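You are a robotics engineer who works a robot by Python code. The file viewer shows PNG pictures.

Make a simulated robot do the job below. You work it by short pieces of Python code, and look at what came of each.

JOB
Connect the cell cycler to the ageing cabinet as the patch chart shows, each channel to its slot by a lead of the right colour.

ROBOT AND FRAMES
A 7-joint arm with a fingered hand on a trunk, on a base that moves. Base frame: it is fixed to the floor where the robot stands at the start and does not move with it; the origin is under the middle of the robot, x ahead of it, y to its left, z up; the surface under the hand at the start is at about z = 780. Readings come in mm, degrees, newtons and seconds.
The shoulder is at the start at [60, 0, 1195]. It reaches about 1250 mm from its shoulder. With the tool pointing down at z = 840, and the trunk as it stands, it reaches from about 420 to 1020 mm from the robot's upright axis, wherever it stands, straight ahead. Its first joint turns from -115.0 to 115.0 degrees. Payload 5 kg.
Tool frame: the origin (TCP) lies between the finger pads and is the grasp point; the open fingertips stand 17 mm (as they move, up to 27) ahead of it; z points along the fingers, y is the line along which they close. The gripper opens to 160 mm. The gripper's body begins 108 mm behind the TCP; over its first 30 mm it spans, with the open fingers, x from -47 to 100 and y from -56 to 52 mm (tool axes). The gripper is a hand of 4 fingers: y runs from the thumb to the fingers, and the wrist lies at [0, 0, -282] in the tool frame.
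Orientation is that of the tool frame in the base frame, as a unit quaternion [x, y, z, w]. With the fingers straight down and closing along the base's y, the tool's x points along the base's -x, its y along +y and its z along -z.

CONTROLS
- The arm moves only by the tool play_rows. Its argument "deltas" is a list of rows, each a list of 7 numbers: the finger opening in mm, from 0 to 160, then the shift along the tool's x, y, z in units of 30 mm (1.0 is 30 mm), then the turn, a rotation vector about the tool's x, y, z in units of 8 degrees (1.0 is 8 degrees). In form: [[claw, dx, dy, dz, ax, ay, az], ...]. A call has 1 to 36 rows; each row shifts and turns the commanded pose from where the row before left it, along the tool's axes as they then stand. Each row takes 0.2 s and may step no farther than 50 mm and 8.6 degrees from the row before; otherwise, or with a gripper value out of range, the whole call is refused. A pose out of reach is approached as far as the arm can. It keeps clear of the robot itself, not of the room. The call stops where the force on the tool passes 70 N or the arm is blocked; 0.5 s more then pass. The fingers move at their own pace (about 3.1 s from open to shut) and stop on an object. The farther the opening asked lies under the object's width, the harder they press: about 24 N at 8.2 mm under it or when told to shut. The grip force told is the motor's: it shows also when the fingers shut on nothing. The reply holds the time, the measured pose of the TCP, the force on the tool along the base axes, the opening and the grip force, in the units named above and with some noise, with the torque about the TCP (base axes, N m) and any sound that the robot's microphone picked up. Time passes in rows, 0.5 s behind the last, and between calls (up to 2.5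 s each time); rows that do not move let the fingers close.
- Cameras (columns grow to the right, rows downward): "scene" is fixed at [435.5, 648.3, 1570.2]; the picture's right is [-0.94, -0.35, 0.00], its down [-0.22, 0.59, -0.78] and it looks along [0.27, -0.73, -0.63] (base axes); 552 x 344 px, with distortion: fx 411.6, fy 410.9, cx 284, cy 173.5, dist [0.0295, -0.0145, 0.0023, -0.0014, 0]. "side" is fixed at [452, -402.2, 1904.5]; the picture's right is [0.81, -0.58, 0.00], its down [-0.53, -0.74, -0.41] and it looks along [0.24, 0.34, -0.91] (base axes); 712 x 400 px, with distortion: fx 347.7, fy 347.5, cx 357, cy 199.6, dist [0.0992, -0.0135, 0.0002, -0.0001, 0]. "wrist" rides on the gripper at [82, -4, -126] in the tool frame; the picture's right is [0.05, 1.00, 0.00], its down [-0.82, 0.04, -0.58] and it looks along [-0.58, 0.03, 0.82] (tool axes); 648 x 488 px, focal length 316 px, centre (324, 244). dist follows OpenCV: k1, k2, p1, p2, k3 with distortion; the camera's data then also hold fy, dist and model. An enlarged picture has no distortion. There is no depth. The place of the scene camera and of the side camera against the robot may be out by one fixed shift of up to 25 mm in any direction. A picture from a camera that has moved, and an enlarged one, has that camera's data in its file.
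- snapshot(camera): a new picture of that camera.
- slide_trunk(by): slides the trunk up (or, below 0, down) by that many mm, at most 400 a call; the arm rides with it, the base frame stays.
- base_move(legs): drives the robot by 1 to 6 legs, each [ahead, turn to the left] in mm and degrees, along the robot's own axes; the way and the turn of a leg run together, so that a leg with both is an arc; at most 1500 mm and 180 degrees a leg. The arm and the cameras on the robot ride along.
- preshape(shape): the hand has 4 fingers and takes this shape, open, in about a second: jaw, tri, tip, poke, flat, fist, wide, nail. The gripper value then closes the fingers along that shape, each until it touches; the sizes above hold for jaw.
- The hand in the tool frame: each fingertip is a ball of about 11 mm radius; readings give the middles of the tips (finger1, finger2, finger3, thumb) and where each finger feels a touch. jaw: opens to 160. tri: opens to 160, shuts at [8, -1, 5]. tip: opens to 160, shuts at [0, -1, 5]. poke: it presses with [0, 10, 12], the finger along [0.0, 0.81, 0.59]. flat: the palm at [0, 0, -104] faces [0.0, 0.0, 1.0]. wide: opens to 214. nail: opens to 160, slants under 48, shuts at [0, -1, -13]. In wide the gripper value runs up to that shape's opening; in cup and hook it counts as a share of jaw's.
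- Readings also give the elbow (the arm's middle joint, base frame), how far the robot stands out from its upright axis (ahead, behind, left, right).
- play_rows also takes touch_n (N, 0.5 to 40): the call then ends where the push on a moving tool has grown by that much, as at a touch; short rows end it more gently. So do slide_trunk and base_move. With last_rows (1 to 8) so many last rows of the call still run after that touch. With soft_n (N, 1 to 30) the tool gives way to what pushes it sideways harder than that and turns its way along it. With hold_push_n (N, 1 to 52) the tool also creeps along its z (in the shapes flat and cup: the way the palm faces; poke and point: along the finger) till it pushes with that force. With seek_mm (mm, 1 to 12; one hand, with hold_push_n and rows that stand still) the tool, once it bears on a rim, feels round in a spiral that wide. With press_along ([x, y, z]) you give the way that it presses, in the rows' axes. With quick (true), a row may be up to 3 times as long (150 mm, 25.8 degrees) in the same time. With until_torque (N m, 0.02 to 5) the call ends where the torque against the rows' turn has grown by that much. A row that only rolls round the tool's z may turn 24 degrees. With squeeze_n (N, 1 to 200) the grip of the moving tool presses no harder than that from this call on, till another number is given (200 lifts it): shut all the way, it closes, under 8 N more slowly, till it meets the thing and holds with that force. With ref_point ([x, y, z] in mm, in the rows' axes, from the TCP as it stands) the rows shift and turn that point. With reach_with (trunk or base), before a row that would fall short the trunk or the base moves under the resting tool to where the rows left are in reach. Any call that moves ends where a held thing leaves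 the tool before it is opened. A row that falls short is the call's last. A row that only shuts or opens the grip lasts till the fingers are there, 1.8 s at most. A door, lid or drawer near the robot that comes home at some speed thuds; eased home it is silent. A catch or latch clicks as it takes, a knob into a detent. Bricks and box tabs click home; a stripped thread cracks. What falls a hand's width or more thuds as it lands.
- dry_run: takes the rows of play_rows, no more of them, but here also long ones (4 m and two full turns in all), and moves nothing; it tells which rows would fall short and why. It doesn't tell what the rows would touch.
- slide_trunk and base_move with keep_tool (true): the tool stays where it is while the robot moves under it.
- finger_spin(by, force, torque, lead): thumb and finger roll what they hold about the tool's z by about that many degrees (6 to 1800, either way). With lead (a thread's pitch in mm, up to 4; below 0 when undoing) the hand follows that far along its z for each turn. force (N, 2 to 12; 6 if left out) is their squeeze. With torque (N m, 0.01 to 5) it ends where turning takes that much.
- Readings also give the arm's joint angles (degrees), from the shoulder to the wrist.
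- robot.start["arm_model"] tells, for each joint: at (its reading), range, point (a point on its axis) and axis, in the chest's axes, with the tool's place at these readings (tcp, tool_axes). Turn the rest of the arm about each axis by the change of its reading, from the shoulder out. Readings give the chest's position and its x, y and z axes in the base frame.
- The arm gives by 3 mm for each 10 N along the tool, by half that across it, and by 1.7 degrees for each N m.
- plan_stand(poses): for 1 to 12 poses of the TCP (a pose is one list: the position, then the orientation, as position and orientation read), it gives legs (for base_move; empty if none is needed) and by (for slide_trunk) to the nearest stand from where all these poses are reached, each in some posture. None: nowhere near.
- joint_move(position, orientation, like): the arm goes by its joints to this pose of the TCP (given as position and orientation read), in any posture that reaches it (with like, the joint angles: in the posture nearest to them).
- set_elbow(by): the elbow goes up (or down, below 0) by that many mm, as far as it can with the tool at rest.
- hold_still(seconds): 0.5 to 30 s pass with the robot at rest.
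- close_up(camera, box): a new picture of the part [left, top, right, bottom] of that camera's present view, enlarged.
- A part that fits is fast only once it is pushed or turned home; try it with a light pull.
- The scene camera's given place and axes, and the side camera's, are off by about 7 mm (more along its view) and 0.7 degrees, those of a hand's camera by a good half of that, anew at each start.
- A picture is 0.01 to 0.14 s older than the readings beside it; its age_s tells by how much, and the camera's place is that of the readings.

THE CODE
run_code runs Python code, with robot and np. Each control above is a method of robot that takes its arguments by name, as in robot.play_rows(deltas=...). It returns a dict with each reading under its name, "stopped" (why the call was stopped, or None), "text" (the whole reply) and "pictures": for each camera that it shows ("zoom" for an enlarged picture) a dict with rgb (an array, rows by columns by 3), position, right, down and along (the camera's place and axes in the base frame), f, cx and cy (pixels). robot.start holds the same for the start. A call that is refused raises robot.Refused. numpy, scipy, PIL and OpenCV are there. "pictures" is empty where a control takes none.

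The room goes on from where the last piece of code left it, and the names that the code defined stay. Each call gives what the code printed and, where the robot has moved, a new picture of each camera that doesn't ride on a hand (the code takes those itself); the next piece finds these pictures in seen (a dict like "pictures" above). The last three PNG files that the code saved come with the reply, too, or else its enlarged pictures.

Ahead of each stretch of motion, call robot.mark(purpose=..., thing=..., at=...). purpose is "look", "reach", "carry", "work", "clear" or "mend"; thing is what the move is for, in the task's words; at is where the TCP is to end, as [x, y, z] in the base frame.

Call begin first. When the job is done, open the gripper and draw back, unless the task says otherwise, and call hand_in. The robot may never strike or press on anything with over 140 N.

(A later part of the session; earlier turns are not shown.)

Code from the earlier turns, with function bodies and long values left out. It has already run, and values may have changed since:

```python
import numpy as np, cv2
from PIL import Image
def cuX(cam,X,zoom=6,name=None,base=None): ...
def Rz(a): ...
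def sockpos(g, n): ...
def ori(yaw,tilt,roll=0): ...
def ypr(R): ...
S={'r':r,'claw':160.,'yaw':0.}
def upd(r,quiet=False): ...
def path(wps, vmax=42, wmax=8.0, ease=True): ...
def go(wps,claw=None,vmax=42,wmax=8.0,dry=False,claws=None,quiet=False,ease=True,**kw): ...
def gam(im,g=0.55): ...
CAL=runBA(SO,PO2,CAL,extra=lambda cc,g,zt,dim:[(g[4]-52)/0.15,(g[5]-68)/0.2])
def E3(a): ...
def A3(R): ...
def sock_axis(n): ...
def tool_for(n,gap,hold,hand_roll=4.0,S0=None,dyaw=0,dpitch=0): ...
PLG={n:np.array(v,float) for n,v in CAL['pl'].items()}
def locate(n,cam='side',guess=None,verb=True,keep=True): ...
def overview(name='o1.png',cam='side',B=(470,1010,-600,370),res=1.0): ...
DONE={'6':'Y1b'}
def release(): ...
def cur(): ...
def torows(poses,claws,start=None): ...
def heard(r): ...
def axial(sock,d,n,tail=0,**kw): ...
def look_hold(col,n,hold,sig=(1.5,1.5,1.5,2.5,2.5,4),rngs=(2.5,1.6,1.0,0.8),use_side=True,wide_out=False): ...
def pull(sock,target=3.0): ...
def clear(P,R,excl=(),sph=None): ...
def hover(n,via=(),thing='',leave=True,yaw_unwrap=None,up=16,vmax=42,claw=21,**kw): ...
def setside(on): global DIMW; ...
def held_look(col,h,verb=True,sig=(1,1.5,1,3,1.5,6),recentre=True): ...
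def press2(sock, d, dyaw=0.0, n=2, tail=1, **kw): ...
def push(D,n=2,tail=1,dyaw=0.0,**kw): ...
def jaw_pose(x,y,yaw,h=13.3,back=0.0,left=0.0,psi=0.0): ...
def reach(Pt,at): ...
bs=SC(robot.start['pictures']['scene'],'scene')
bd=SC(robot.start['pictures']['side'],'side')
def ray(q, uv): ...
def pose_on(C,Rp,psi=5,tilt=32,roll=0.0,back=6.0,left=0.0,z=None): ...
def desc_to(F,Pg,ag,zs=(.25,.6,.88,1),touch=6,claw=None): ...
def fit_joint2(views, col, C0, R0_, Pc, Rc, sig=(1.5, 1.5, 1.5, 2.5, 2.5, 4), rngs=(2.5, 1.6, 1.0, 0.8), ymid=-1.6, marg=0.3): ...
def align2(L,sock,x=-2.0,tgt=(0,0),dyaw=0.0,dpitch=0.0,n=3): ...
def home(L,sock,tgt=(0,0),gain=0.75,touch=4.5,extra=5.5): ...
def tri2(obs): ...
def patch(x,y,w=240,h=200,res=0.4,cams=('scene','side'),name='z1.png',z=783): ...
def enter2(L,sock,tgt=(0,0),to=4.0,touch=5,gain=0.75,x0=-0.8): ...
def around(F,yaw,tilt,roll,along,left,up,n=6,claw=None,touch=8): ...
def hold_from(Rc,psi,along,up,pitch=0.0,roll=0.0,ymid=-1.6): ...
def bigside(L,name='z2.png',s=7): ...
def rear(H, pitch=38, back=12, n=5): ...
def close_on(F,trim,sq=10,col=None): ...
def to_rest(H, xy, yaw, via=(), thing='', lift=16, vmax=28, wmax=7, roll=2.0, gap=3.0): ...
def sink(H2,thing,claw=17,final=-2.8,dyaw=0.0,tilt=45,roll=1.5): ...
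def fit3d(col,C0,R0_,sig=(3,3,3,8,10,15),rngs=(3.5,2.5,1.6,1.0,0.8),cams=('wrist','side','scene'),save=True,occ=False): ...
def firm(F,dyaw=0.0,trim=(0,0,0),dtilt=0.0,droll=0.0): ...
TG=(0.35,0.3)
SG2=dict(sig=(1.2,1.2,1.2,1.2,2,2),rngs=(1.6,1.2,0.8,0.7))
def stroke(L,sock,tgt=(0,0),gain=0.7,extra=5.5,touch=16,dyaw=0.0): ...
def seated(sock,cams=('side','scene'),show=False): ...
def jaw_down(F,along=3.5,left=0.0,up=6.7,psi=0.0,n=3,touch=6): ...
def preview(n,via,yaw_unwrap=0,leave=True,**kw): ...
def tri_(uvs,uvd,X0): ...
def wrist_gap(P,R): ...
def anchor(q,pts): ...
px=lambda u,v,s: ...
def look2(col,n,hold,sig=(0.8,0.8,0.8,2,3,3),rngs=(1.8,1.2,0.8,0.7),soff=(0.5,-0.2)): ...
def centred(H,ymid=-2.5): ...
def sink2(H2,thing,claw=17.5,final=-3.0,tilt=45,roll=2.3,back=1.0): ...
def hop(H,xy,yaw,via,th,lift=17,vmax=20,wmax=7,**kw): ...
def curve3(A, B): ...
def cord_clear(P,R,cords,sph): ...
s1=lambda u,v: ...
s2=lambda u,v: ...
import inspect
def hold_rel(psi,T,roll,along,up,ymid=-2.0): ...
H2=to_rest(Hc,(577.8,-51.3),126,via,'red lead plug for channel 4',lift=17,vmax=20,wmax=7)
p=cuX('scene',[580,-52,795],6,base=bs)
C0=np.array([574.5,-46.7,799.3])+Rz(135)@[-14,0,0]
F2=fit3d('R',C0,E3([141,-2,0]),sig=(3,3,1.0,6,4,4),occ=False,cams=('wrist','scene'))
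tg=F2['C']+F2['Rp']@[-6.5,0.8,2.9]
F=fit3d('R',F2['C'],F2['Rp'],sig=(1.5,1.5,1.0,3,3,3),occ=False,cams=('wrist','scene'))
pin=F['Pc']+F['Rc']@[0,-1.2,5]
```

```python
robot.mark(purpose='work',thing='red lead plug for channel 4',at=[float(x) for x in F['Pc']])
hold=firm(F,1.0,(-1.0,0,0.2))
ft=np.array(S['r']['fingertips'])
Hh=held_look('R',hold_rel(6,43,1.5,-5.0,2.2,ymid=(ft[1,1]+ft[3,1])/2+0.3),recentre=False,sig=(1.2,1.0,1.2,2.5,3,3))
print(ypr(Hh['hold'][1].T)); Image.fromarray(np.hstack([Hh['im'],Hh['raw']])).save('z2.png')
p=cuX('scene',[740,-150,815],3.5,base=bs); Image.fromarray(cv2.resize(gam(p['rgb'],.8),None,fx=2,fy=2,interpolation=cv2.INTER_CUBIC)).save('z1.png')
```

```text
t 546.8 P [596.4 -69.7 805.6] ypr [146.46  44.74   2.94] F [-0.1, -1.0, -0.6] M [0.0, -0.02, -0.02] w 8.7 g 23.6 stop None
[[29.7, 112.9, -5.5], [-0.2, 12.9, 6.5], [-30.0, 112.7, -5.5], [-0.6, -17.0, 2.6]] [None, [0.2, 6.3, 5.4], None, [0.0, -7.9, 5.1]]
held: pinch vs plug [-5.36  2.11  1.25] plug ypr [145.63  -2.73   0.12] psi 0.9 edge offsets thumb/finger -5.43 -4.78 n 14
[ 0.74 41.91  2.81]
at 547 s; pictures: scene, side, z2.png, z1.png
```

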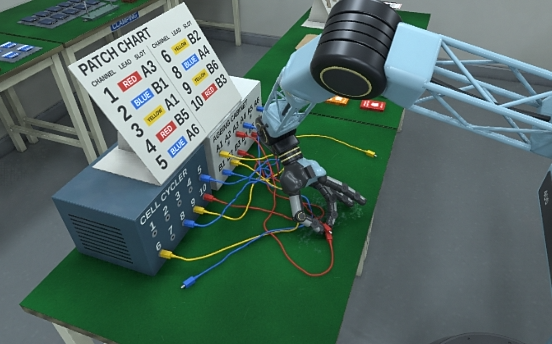

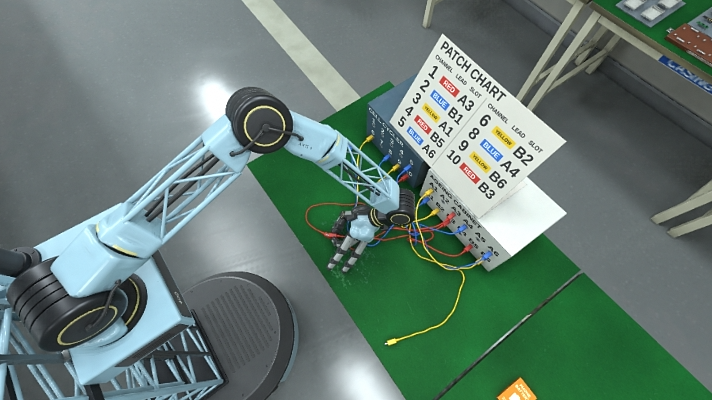

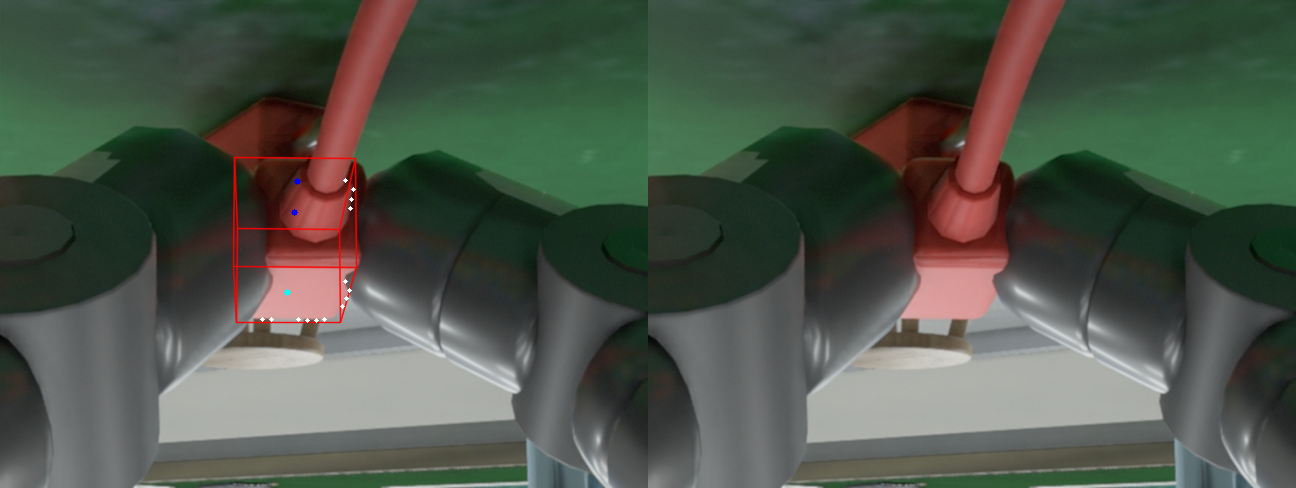

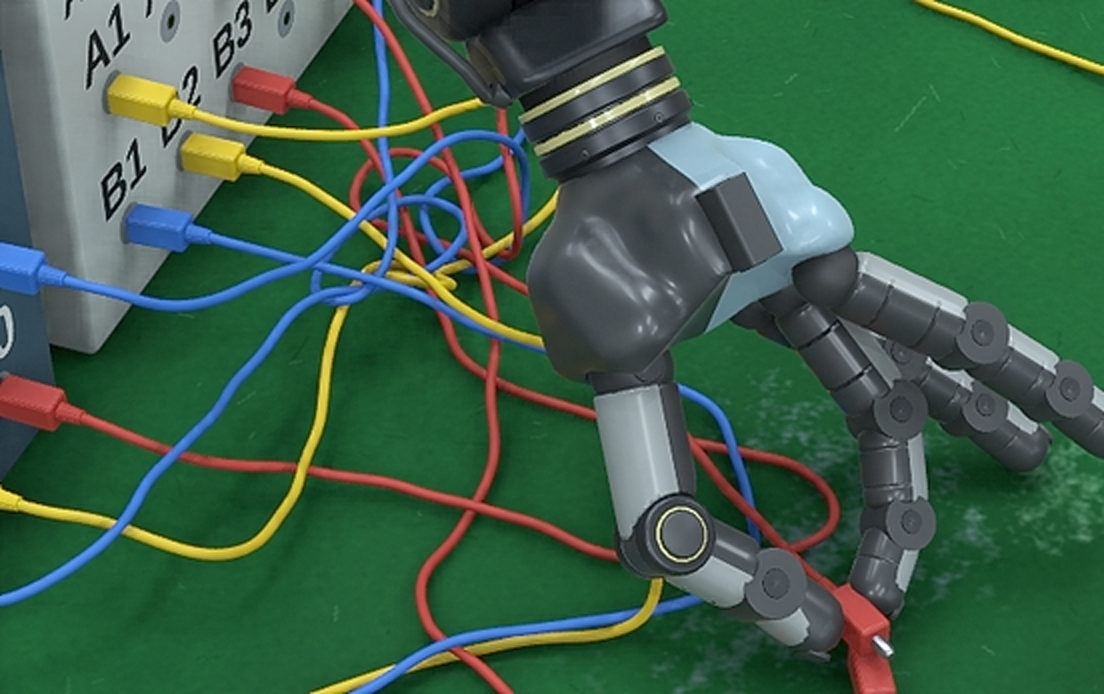

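```python
hold1=hold_rel(5.5,42.5,1.0,-4.5,1.3,ymid=-1.8)
Pt,Rt=tool_for('4',7,hold1,hand_roll=0.5); at=ypr(Rt); Pt=Pt+[0,0,0.3]; print(Pt,at)
P,R,a=cur()
wps=[[*(P+[0,0,38]),*a],[635,-66,908,124,43,2],[735,-40,938,66,42.5,1],[822,-6,928,18,at[1],0.5],[*(Pt+[-26,0,10]),*at]]
print(go(wps,dry=True,vmax=36,wmax=7)); print([clear(p_,R_,['R3a'])[0] for p_,R_ in path(wps,36,7)][2::3]); print(clear(Pt+[17,0,0],Rz(2.5)@Rt,['R3a']))
robot.mark(purpose='carry',thing='red lead plug to channel 4',at=[float(x) for x in Pt])
r=go(wps,vmax=36,wmax=7,squeeze_n=200); print(r['fingertips'],r.get('touch'))
p=cuX('scene',[820,-130,840],3.5,base=bs); Image.fromarray(cv2.resize(gam(p['rgb'],.8),None,fx=2,fy=2,interpolation=cv2.INTER_CUBIC)).save('z1.png')
p=cuX('side',[830,-200,830],4.5,base=bd); Image.fromarray(cv2.resize(p['rgb'],None,fx=1.6,fy=1.6,interpolation=cv2.INTER_CUBIC)).save('z2.png')
```

```text
[890.49  10.41 896.04] [ 5.89 42.45  0.5 ]
('every row is in reach\nfingertips at the last pose, as now bent (base frame): [[827.0, 118.0, 891.0], [867.0, 22.0, 902.0], [872.0, 123.0, 931.0], [868.0, -8.0, 904.0]]', 24)
[(70.0, 'R1b', 3), (107.9, 'R1b', 3), (124.3, 'R1b', 6), (123.7, 'R1b', 6), (117.5, '5', 1), (91.0, '5', 0), (58.7, '5', 0), (23.5, '5', 0)]
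[(-1.6, '5', 1), (1.7, 'cycler', 0), (2.2, '5', 1)]
t 552.1 P [864.5   9.4 908.5] ypr [ 5.83 42.52  0.44] F [-0.1, -1.1, -0.3] M [0.03, 0.03, 0.02] w 9.0 g 23.2 stop None
[[29.8, 94.7, 4.1], [-0.2, 12.9, 6.5], [-30.3, 95.5, 4.2], [-0.6, -17.0, 2.6]] [None, [-0.3, 5.4, 4.6], None, [0.3, -8.3, 3.4]]
at 552 s; pictures: scene, side, z1.png, z2.png
```

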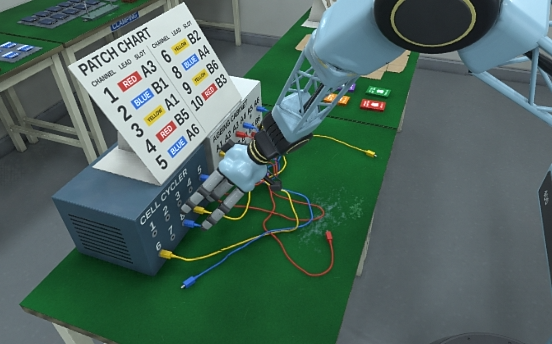

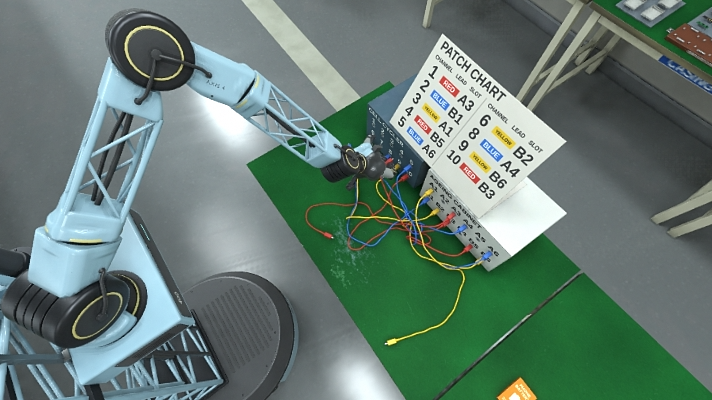

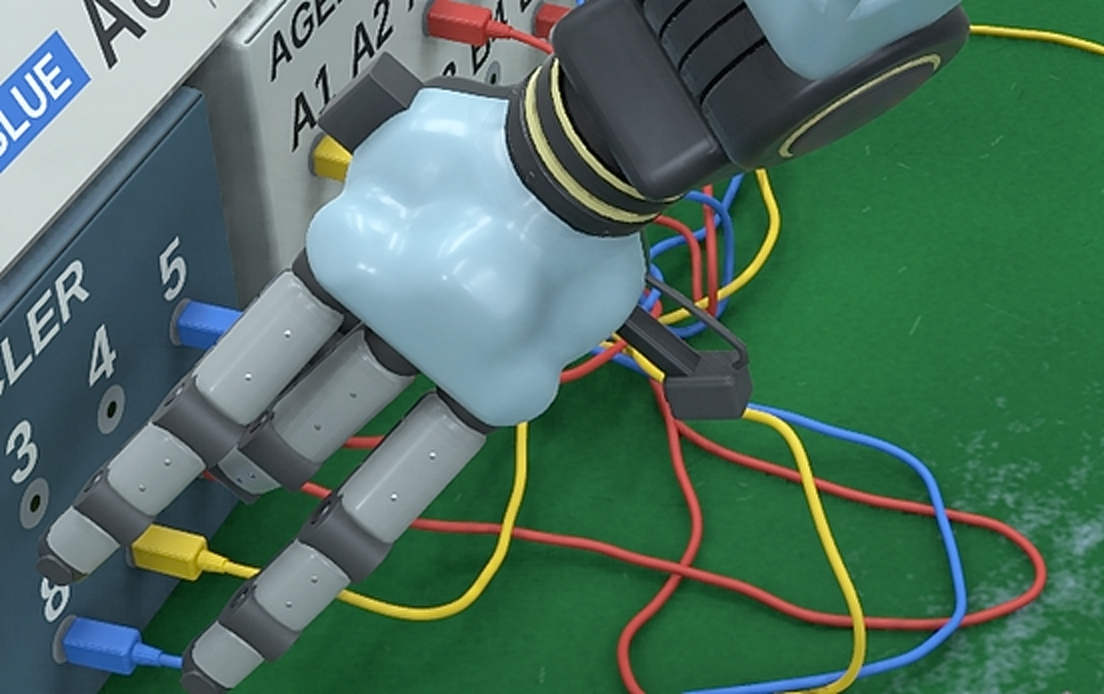

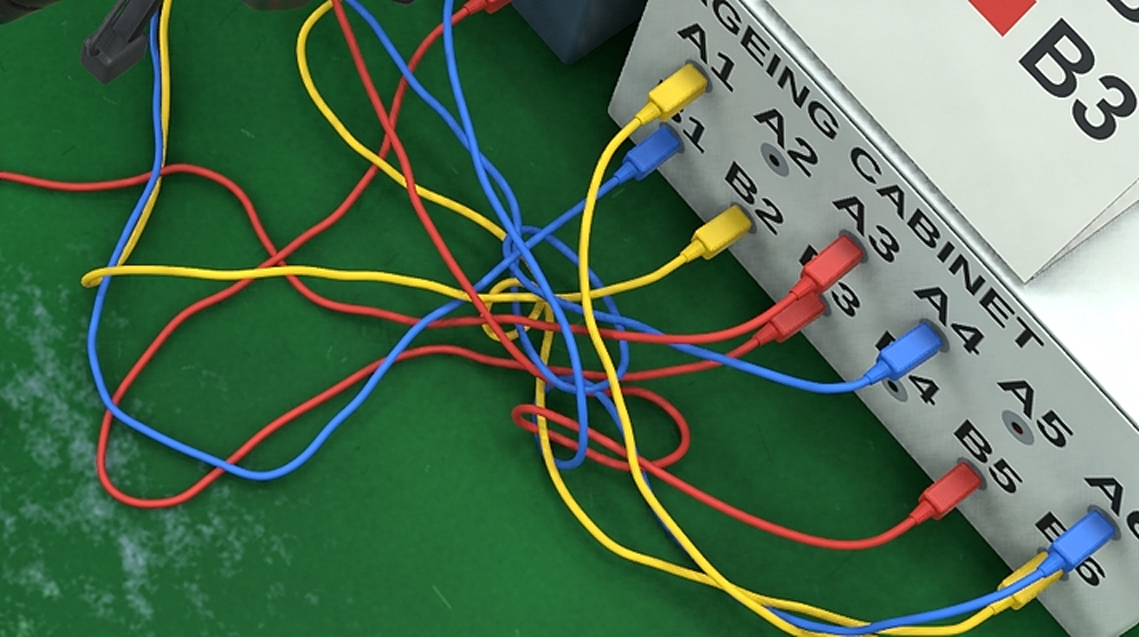

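```python
r=go([[*(Pt+[-11,0,2]),*at],[*Pt,*at]],vmax=24,wmax=7); print(r['fingertips'],r.get('touch'))
L=look_hold('R','4',hold1,sig=(2,2,2,3,3,4)); bigside(L)
```

```text
t 553.0 P [890.2  11.1 893.2] ypr [ 5.93 42.52  0.4 ] F [-0.1, -0.4, -0.1] M [-0.02, 0.01, 0.02] w 9.0 g 24.3 stop None
[[29.8, 94.7, 4.1], [-0.2, 12.9, 6.5], [-30.3, 95.5, 4.2], [-0.6, -17.0, 2.6]] [None, [-0.4, 4.6, 4.8], None, [0.4, -7.6, 4.1]]
sockets ['2', '7'] ['2', '3', '4'] edges [9, 19] fit [ 0.65 -0.1  -0.02 -0.56 -2.67 -0.69]
plug ypr [-0.31 -2.77 -1.33] hand [ 5.72 42.54  0.35] pinch vs plug [-5.06 -0.17  1.55] TIP-SOCKET [-6.45 -0.62 -0.67] sd 0.51 0.33
at 553 s; pictures: scene, side, z1.png, z2.png
```

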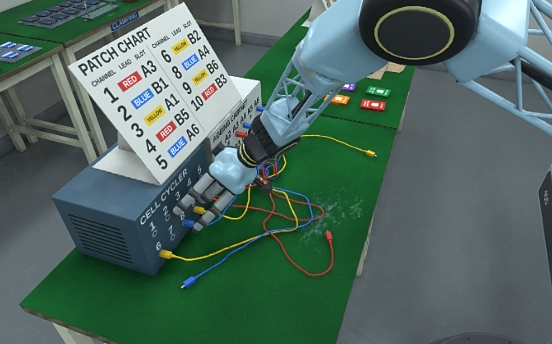

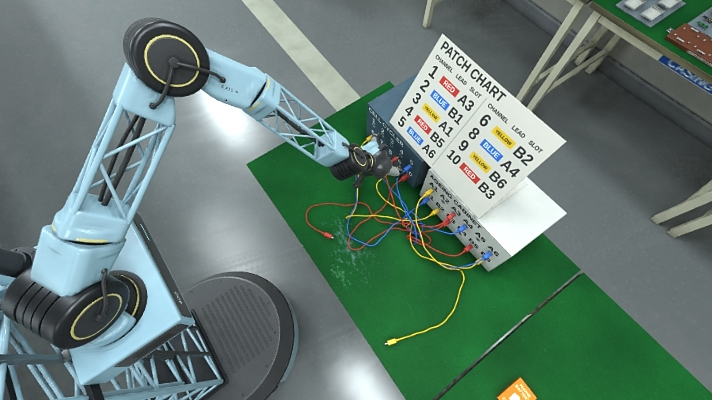

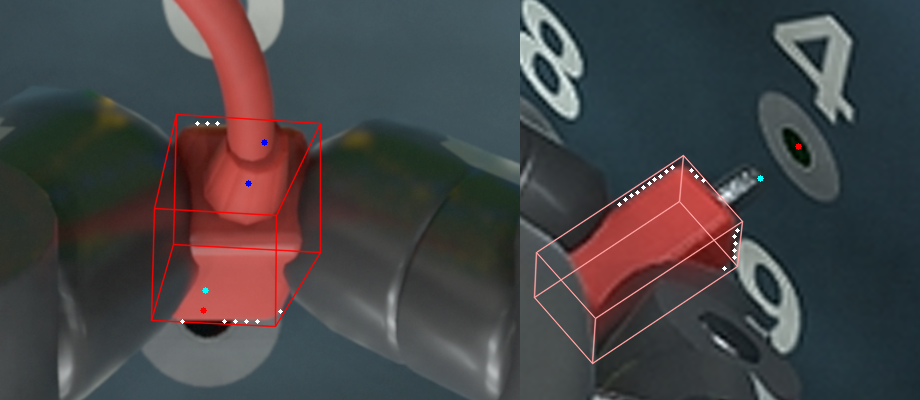

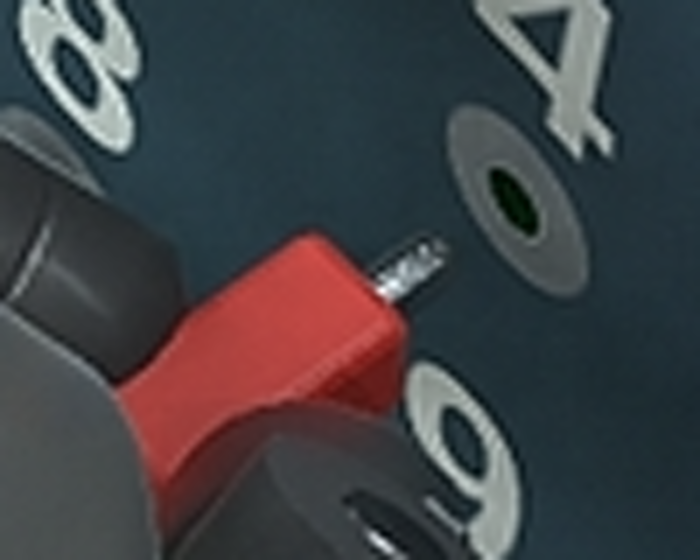

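```python
P,R,a=cur()
robot.mark(purpose='work',thing='red lead plug into channel 4',at=[float(P[0]+16.3),float(P[1]+0.5),float(P[2]+1.5)])
r=align2(L,'4',x=-3,tgt=TG,dyaw=2.3,dpitch=2.0,n=2)
L=look_hold('R','4',L['hold'],**SG2); bigside(L)
```

```text
t 553.9 P [892.3   9.4 894.5] ypr [ 8.15 40.4   0.55] F [0.0, 0.0, 0.1] M [0.01, -0.02, 0.01] w 9.0 g 24.8 stop None
sockets ['2', '7'] ['2', '4'] edges [9, 19] fit [ 0.19  0.07 -0.08  0.24 -0.4  -0.77]
plug ypr [ 2.48 -1.22 -1.97] hand [ 8.25 40.61  0.69] pinch vs plug [-5.24 -0.24  1.66] TIP-SOCKET [-2.53  1.25  0.06] sd 0.36 0.26
at 554 s; pictures: scene, side, z1.png, z2.png
```

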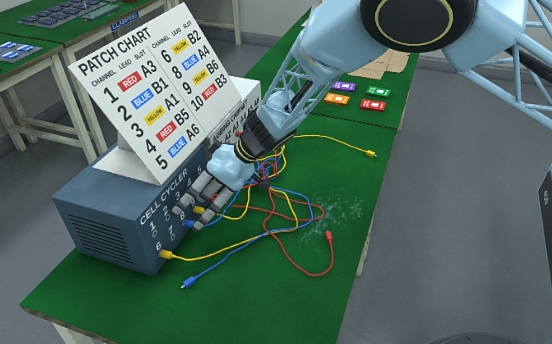

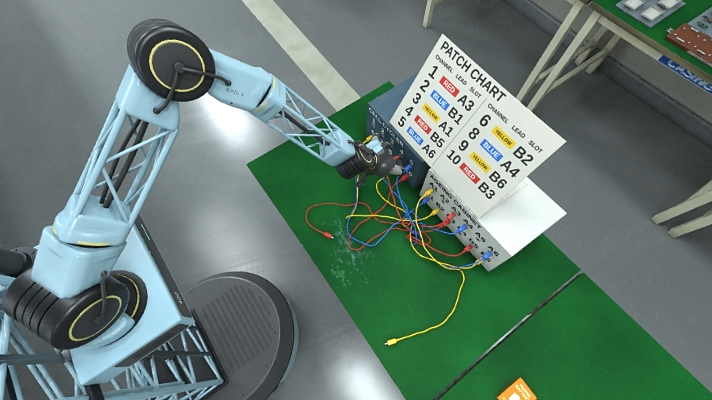

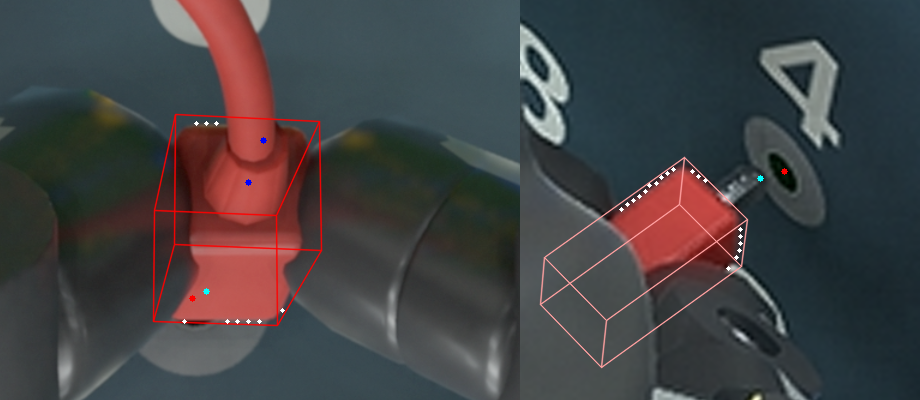

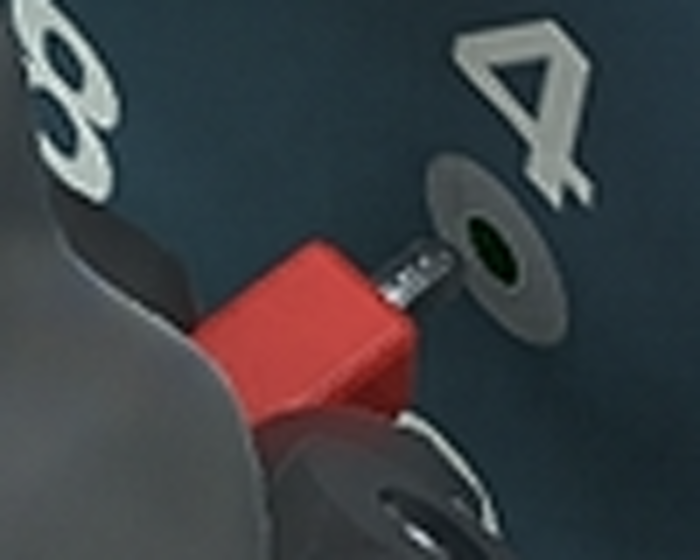

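```python
def enter(L,sock,depth,tgt=(0,0),gain=0.9,touch=12,tail=2,step=1.4,claw=0):
    S0=sockpos(CAL['g'],sock); Ax=Rz(sock_axis(sock)); Pc,Rc,tip=L['Pc'],L['Rc'],L['tip']
    e=Ax.T@(tip-S0); de=(np.array(tgt)-e[1:])*gain; de[np.abs(de)<0.2]=0
    x0=min(-1.2,e[0]+2.0) if e[0]<-1.5 else e[0]+0.3; xs=list(np.linspace(x0,depth,int(np.ceil((depth-x0)/step))+1)); xs+=[xs[-1]]*tail
    ps=[(Pc+Ax@np.array([x-e[0],*de]),Rc) for x in xs]
    r=upd(robot.play_rows(deltas=torows(ps,[claw]*len(ps),(Pc,Rc)),touch_n=touch)); print(heard(r),r.get('mean force'),r.get('touch')); return r
r=enter(L,'4',6.0,tgt=(0.2,0.3))
L=look_hold('R','4',L['hold'],**SG2); bigside(L)
```

```text
t 555.8 P [901.5   8.2 896.8] ypr [ 8.18 40.51  0.65] F [-5.9, -1.7, -1.3] M [0.01, 0.03, 0.01] w 9.0 g 24.5 stop None
[] [-5.94, -0.63, -0.36] [None, [0.2, 5.3, 5.9], None, [0.0, -7.0, 4.4]]
sockets ['2', '7'] [] edges [9, 16] fit [-0.71 -0.05 -0.01 -0.21  0.96 -0.74]
plug ypr [ 2.25 -0.24 -2.67] hand [ 8.25 40.59  0.73] pinch vs plug [-4.55 -0.23  1.6 ] TIP-SOCKET [ 3.97 -0.62  0.75] sd 0.36 0.22
at 556 s; pictures: scene, side, z1.png, z2.png
```

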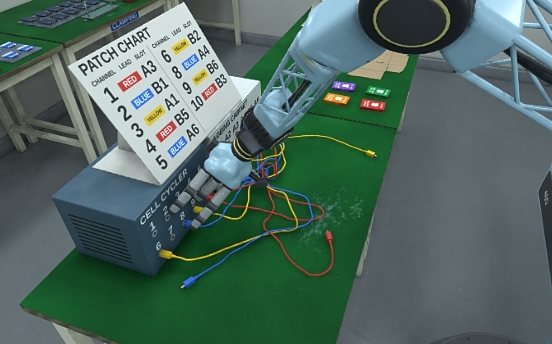

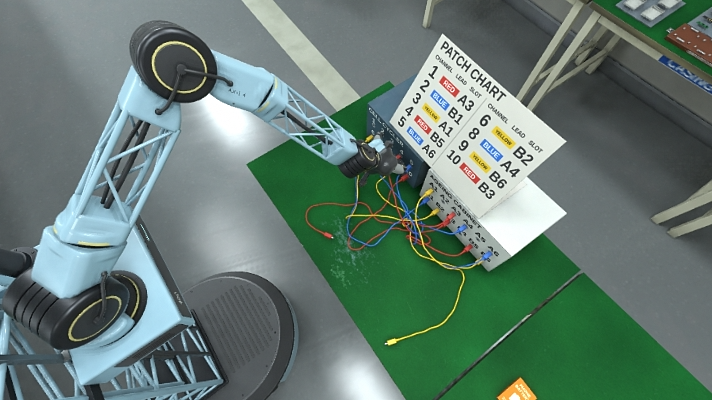

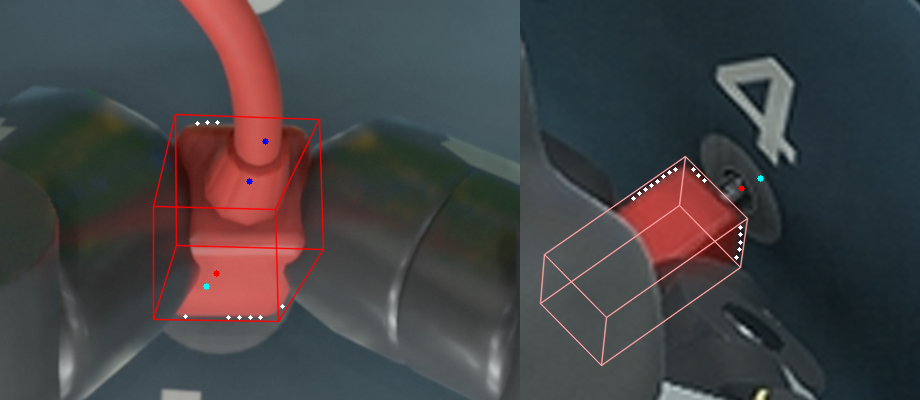

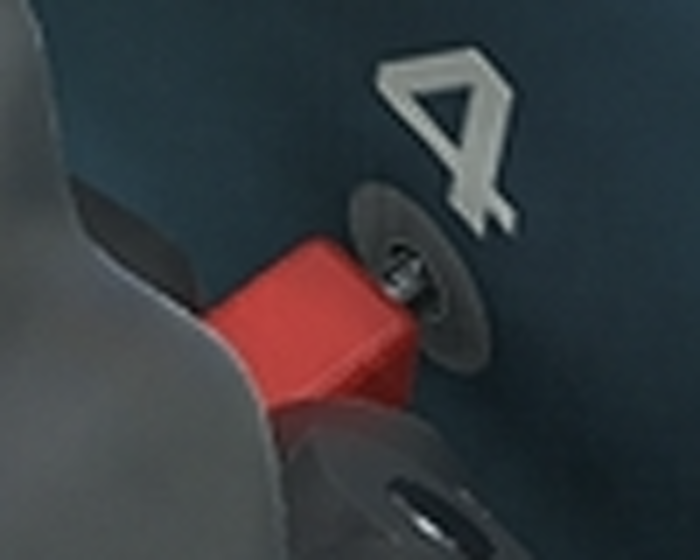

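```python
r=axial('4',9.0,6,tail=1,touch_n=11)
if heard(r):
    f=pull('4',4.0); print('pull',f)
L=look_hold('R','4',L['hold'],**SG2); bigside(L)
```

```text
t 557.4 P [906.8   9.1 897. ] ypr [ 8.22 40.27  0.77] F [-12.9, 1.5, 1.6] M [0.03, 0.02, 0.06] w 8.9 g 24.1 stop None
['heard: snap'] None [None, [0.0, 6.3, 5.1], None, [-1.3, -7.3, 4.4]]
t 558.5 P [905.    7.9 896.4] ypr [ 8.37 40.53  0.82] F [4.1, 1.1, 0.5] M [0.03, -0.03, 0.0] w 8.0 g 24.3 stop None
[] [3.81, 0.67, -0.12] [None, [-0.6, 6.3, 4.1], None, [0.0, -7.4, 4.7]]
pull 3.81
sockets ['2', '7'] [] edges [8, 17] fit [ 0.76  0.33 -0.06  0.35 -0.96 -0.12]
plug ypr [ 2.66 -1.13 -2.73] hand [ 8.27 40.54  0.8 ] pinch vs plug [-5.29 -0.53  1.75] TIP-SOCKET [ 8.97 -0.34  0.65] sd 0.39 0.24
at 559 s; pictures: scene, side, z1.png, z2.png
```

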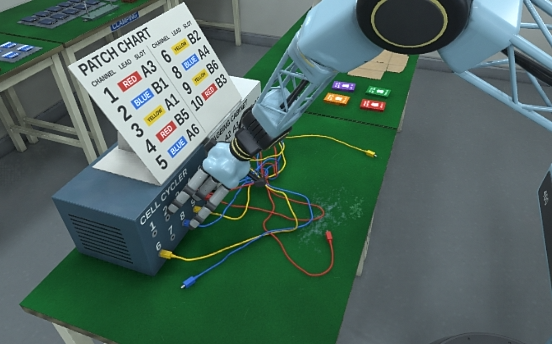

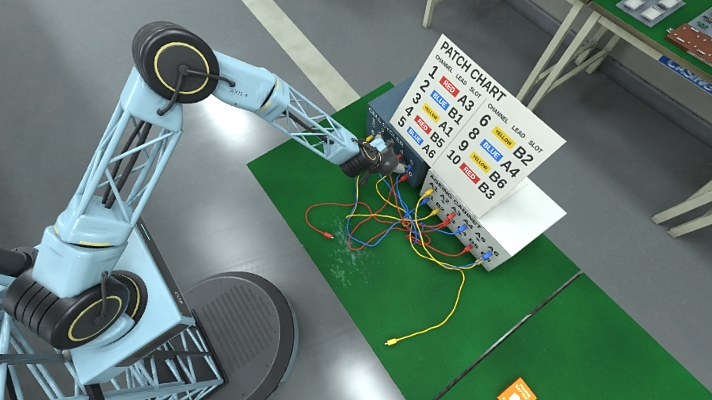

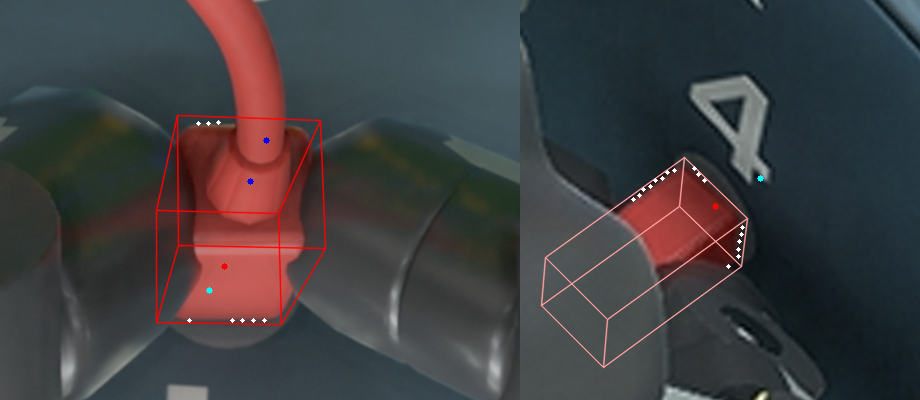

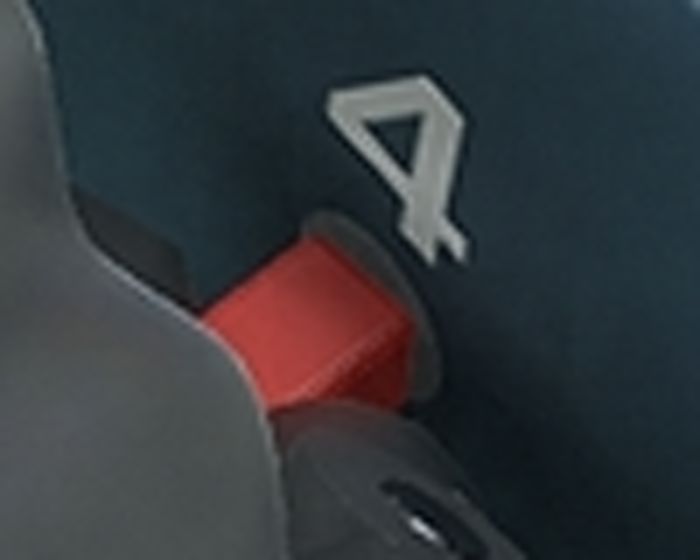

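```python
release(); DONE['4']='R3a'; PLG.pop('R3a')
ims=[]
for n in ['Y3b','R1b']:
    g,im=locate(n); ims.append(im)
g,im=locate('Bl1a',cam='scene'); ims.append(im)
Image.fromarray(np.hstack(ims)).save('z1.png')
overview('z2.png'); overview('z3.png',cam='scene');
```

```text
t 560.4 P [905.    7.9 896.2] ypr [ 8.33 40.41  0.72] F [0.0, -0.3, -1.1] M [-0.02, -0.02, 0.01] w 22.3 g 0.0 stop None
Y3b side [ 549.3  -437.68  161.45] moved [ 0.01  0.01 -0.32] n 54 res 0.1
R1b side [577.83 -51.34 -62.7 ] moved [ 0.07 -0.06  1.48] n 55 res 0.12
Bl1a scene [840.19 192.81  64.69] moved [0.04 0.09 0.02] n 59 res 0.2
at 560 s; pictures: scene, side, z1.png, z2.png, z3.png
```

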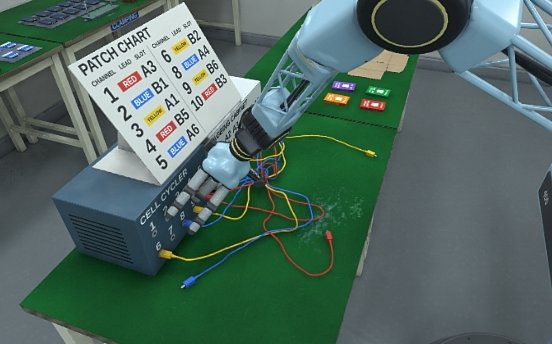

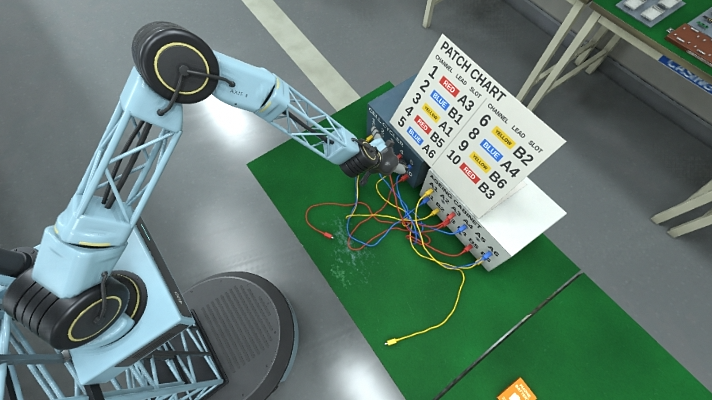

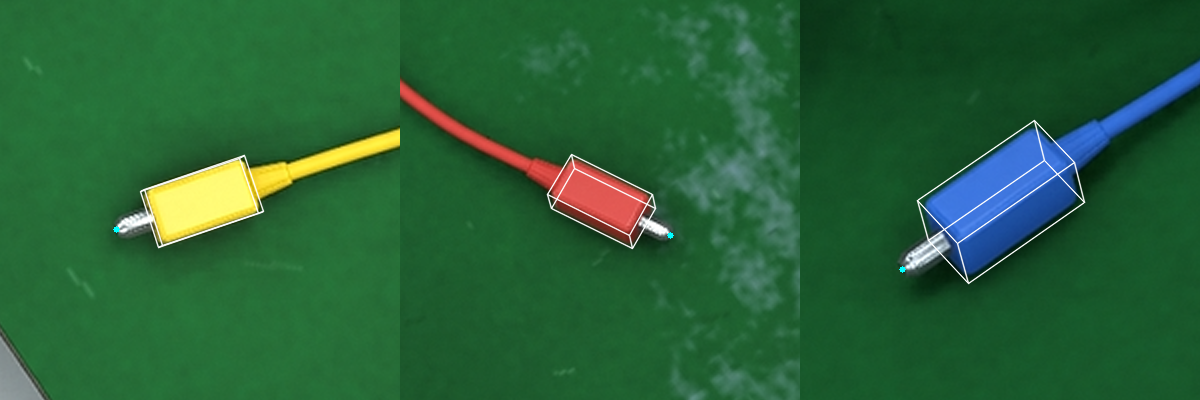

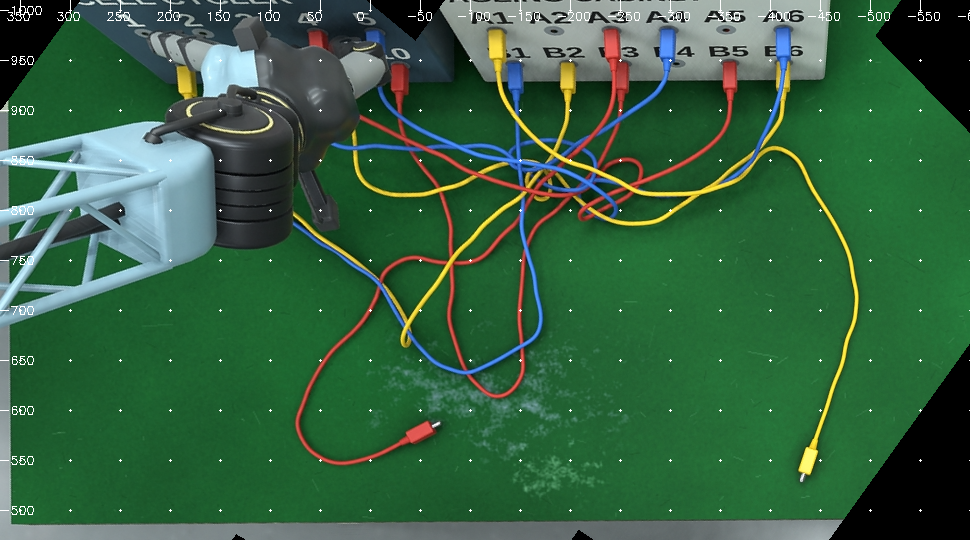

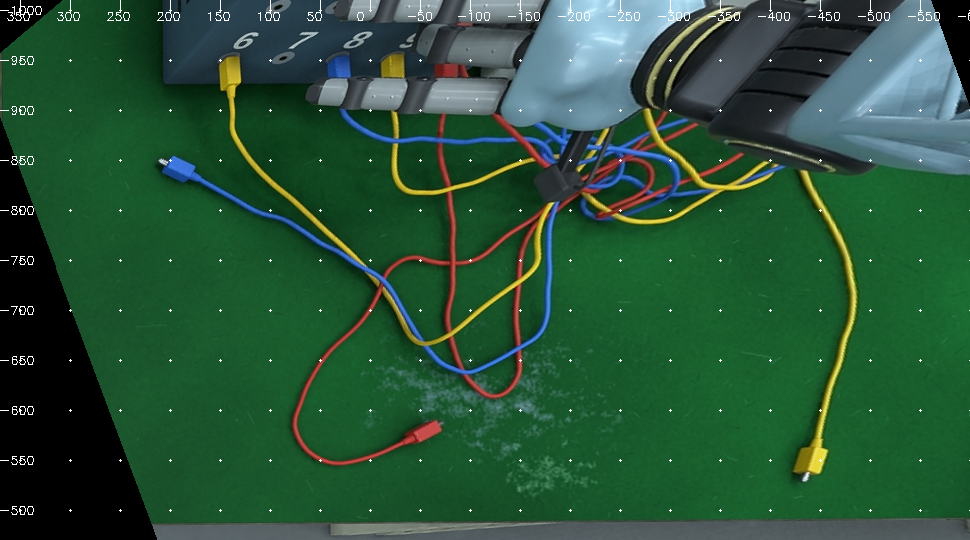

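```python
import types
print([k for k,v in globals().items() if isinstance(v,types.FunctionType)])
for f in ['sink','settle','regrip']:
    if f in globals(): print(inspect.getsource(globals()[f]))
p=cuX('side',[830,-290,820],6,base=bd); Image.fromarray(cv2.resize(p['rgb'],None,fx=2,fy=2,interpolation=cv2.INTER_CUBIC)).save('z1.png')
p=cuX('scene',[700,-30,790],5,base=bs); Image.fromarray(cv2.resize(gam(p['rgb'],.8),None,fx=2.4,fy=2.4,interpolation=cv2.INTER_CUBIC)).save('z2.png')
```

```text
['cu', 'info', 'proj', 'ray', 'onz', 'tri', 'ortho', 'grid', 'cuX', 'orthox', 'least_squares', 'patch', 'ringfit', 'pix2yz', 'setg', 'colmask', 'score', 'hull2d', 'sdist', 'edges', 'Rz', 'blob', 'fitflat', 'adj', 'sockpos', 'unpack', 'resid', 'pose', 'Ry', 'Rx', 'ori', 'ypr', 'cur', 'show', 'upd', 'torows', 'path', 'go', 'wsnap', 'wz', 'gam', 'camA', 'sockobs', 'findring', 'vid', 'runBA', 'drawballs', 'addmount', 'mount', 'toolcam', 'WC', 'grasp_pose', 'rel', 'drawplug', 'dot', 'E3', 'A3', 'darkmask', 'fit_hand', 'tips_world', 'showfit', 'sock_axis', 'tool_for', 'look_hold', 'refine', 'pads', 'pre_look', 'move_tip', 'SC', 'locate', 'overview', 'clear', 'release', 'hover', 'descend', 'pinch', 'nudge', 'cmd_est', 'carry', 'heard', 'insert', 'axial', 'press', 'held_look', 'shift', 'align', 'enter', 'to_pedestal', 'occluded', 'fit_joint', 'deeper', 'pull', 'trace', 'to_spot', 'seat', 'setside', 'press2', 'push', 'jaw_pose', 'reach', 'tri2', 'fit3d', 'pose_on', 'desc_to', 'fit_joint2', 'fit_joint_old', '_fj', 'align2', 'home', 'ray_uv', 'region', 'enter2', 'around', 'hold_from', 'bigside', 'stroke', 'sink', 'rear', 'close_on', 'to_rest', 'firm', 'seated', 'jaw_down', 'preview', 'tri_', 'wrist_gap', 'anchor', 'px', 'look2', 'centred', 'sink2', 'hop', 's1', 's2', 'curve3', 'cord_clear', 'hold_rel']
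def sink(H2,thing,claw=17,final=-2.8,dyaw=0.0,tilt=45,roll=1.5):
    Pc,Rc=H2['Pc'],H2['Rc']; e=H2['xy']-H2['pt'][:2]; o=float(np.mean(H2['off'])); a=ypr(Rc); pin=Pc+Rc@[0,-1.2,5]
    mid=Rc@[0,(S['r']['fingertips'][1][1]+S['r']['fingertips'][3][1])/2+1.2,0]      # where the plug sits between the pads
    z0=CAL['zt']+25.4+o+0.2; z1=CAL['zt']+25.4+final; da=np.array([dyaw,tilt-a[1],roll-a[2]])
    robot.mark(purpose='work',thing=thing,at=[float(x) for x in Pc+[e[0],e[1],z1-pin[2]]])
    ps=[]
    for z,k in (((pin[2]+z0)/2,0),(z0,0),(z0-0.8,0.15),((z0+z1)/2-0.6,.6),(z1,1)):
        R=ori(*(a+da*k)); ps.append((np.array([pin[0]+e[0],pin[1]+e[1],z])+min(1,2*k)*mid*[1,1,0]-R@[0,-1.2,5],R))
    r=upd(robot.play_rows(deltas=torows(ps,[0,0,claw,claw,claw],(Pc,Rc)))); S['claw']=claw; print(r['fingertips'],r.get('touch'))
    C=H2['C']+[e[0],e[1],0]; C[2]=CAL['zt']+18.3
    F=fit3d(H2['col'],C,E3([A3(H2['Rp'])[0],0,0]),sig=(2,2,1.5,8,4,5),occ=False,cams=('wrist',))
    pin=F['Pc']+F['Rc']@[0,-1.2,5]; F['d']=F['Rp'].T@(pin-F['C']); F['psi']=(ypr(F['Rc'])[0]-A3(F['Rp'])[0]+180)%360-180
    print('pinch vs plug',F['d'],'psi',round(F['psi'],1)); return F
at 560 s; pictures: z1.png, z2.png
```

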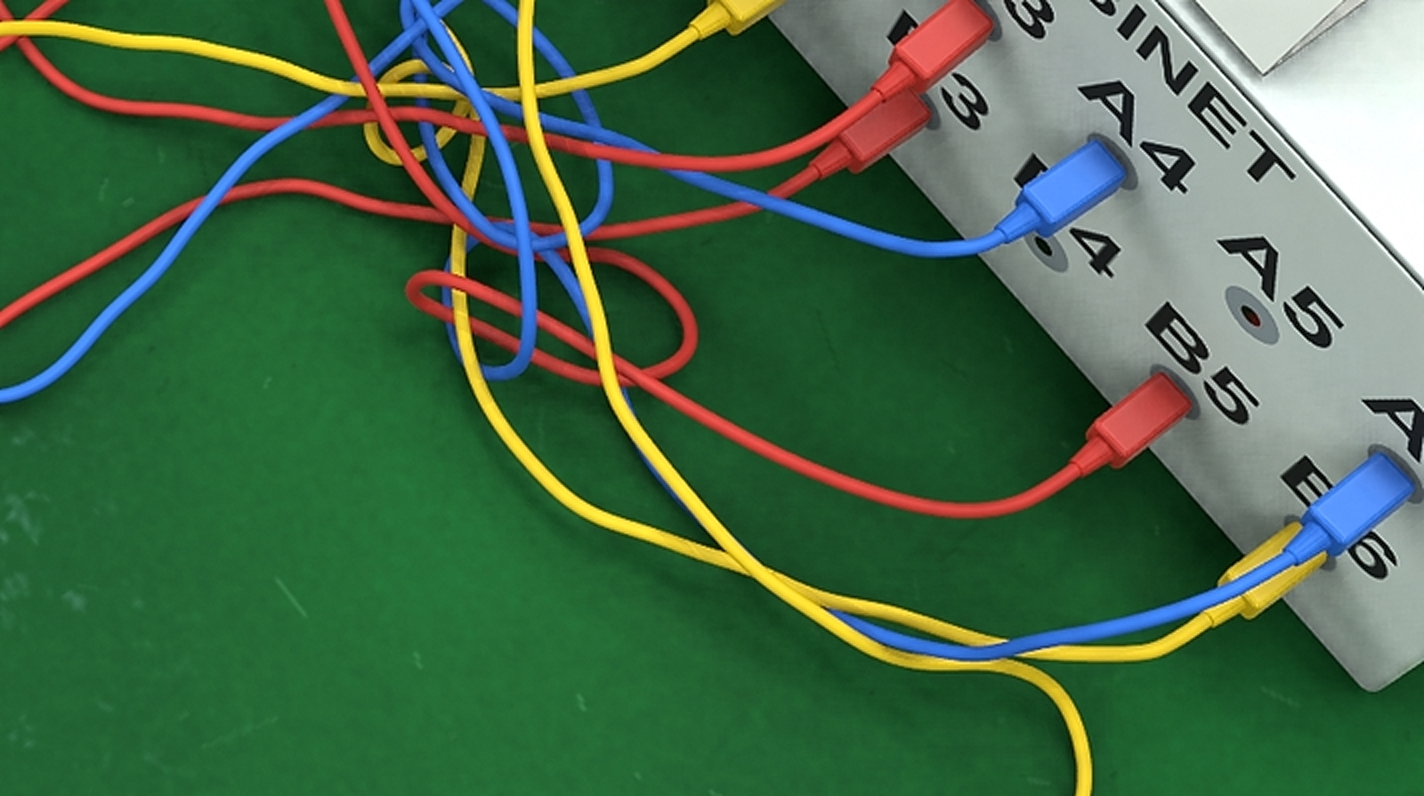

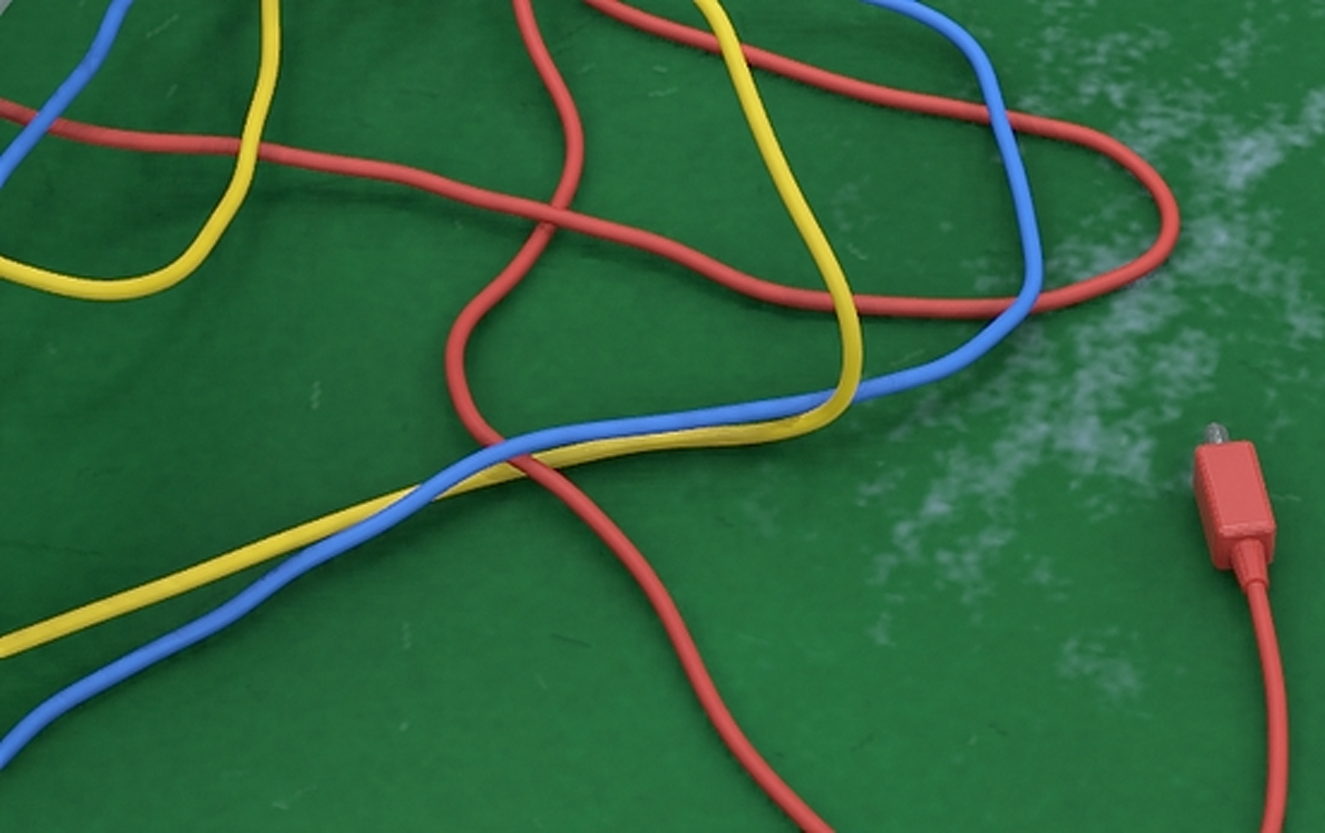

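```python
kw=dict(psi=4,tilt=39,left=1.5,back=7.2)
via=[[815,-10,958,18,40,0],[690,-190,950,85,39,0],[585,-395,893,150,39,-0.5]]
print(preview('Y3b',via,**kw))
G=hover('Y3b',via,'yellow lead, free plug (other end in A1)',claw=19.5,**kw)
Image.fromarray(np.hstack([seated('4'),seated('5')])).save('z2.png')
```

```text
((62.7, '5', 0), 24)
rows 24 least clearance (62.7, '5', 0) at grasp [(186.1, 'B6', 14), (190.8, 'A6', 14), (194.5, 'B6', 14)]
t 565.7 P [ 557.7 -440.8  813.6] ypr [165.38  39.18  -0.65] F [-0.2, -0.7, 0.2] M [0.03, 0.02, -0.01] w 18.3 g 0.1 stop None
pinch vs plug centre (along, left, up) [-3.05  1.16 23.08] ball height 29.4 psi 3.8 tilt, roll [39.29 -0.78] n 43 C [ 549.57 -435.69  786.2 ]
4 face-socket [-0.53 -0.27  0.18] ypr [ 4.27 -1.11  0.73] edges [55, 56]
5 face-socket [-0.64 -0.23 -0.04] ypr [ 3.33 -0.63  0.9 ] edges [55, 56]
at 566 s; pictures: scene, side, z1.png, z2.png
```

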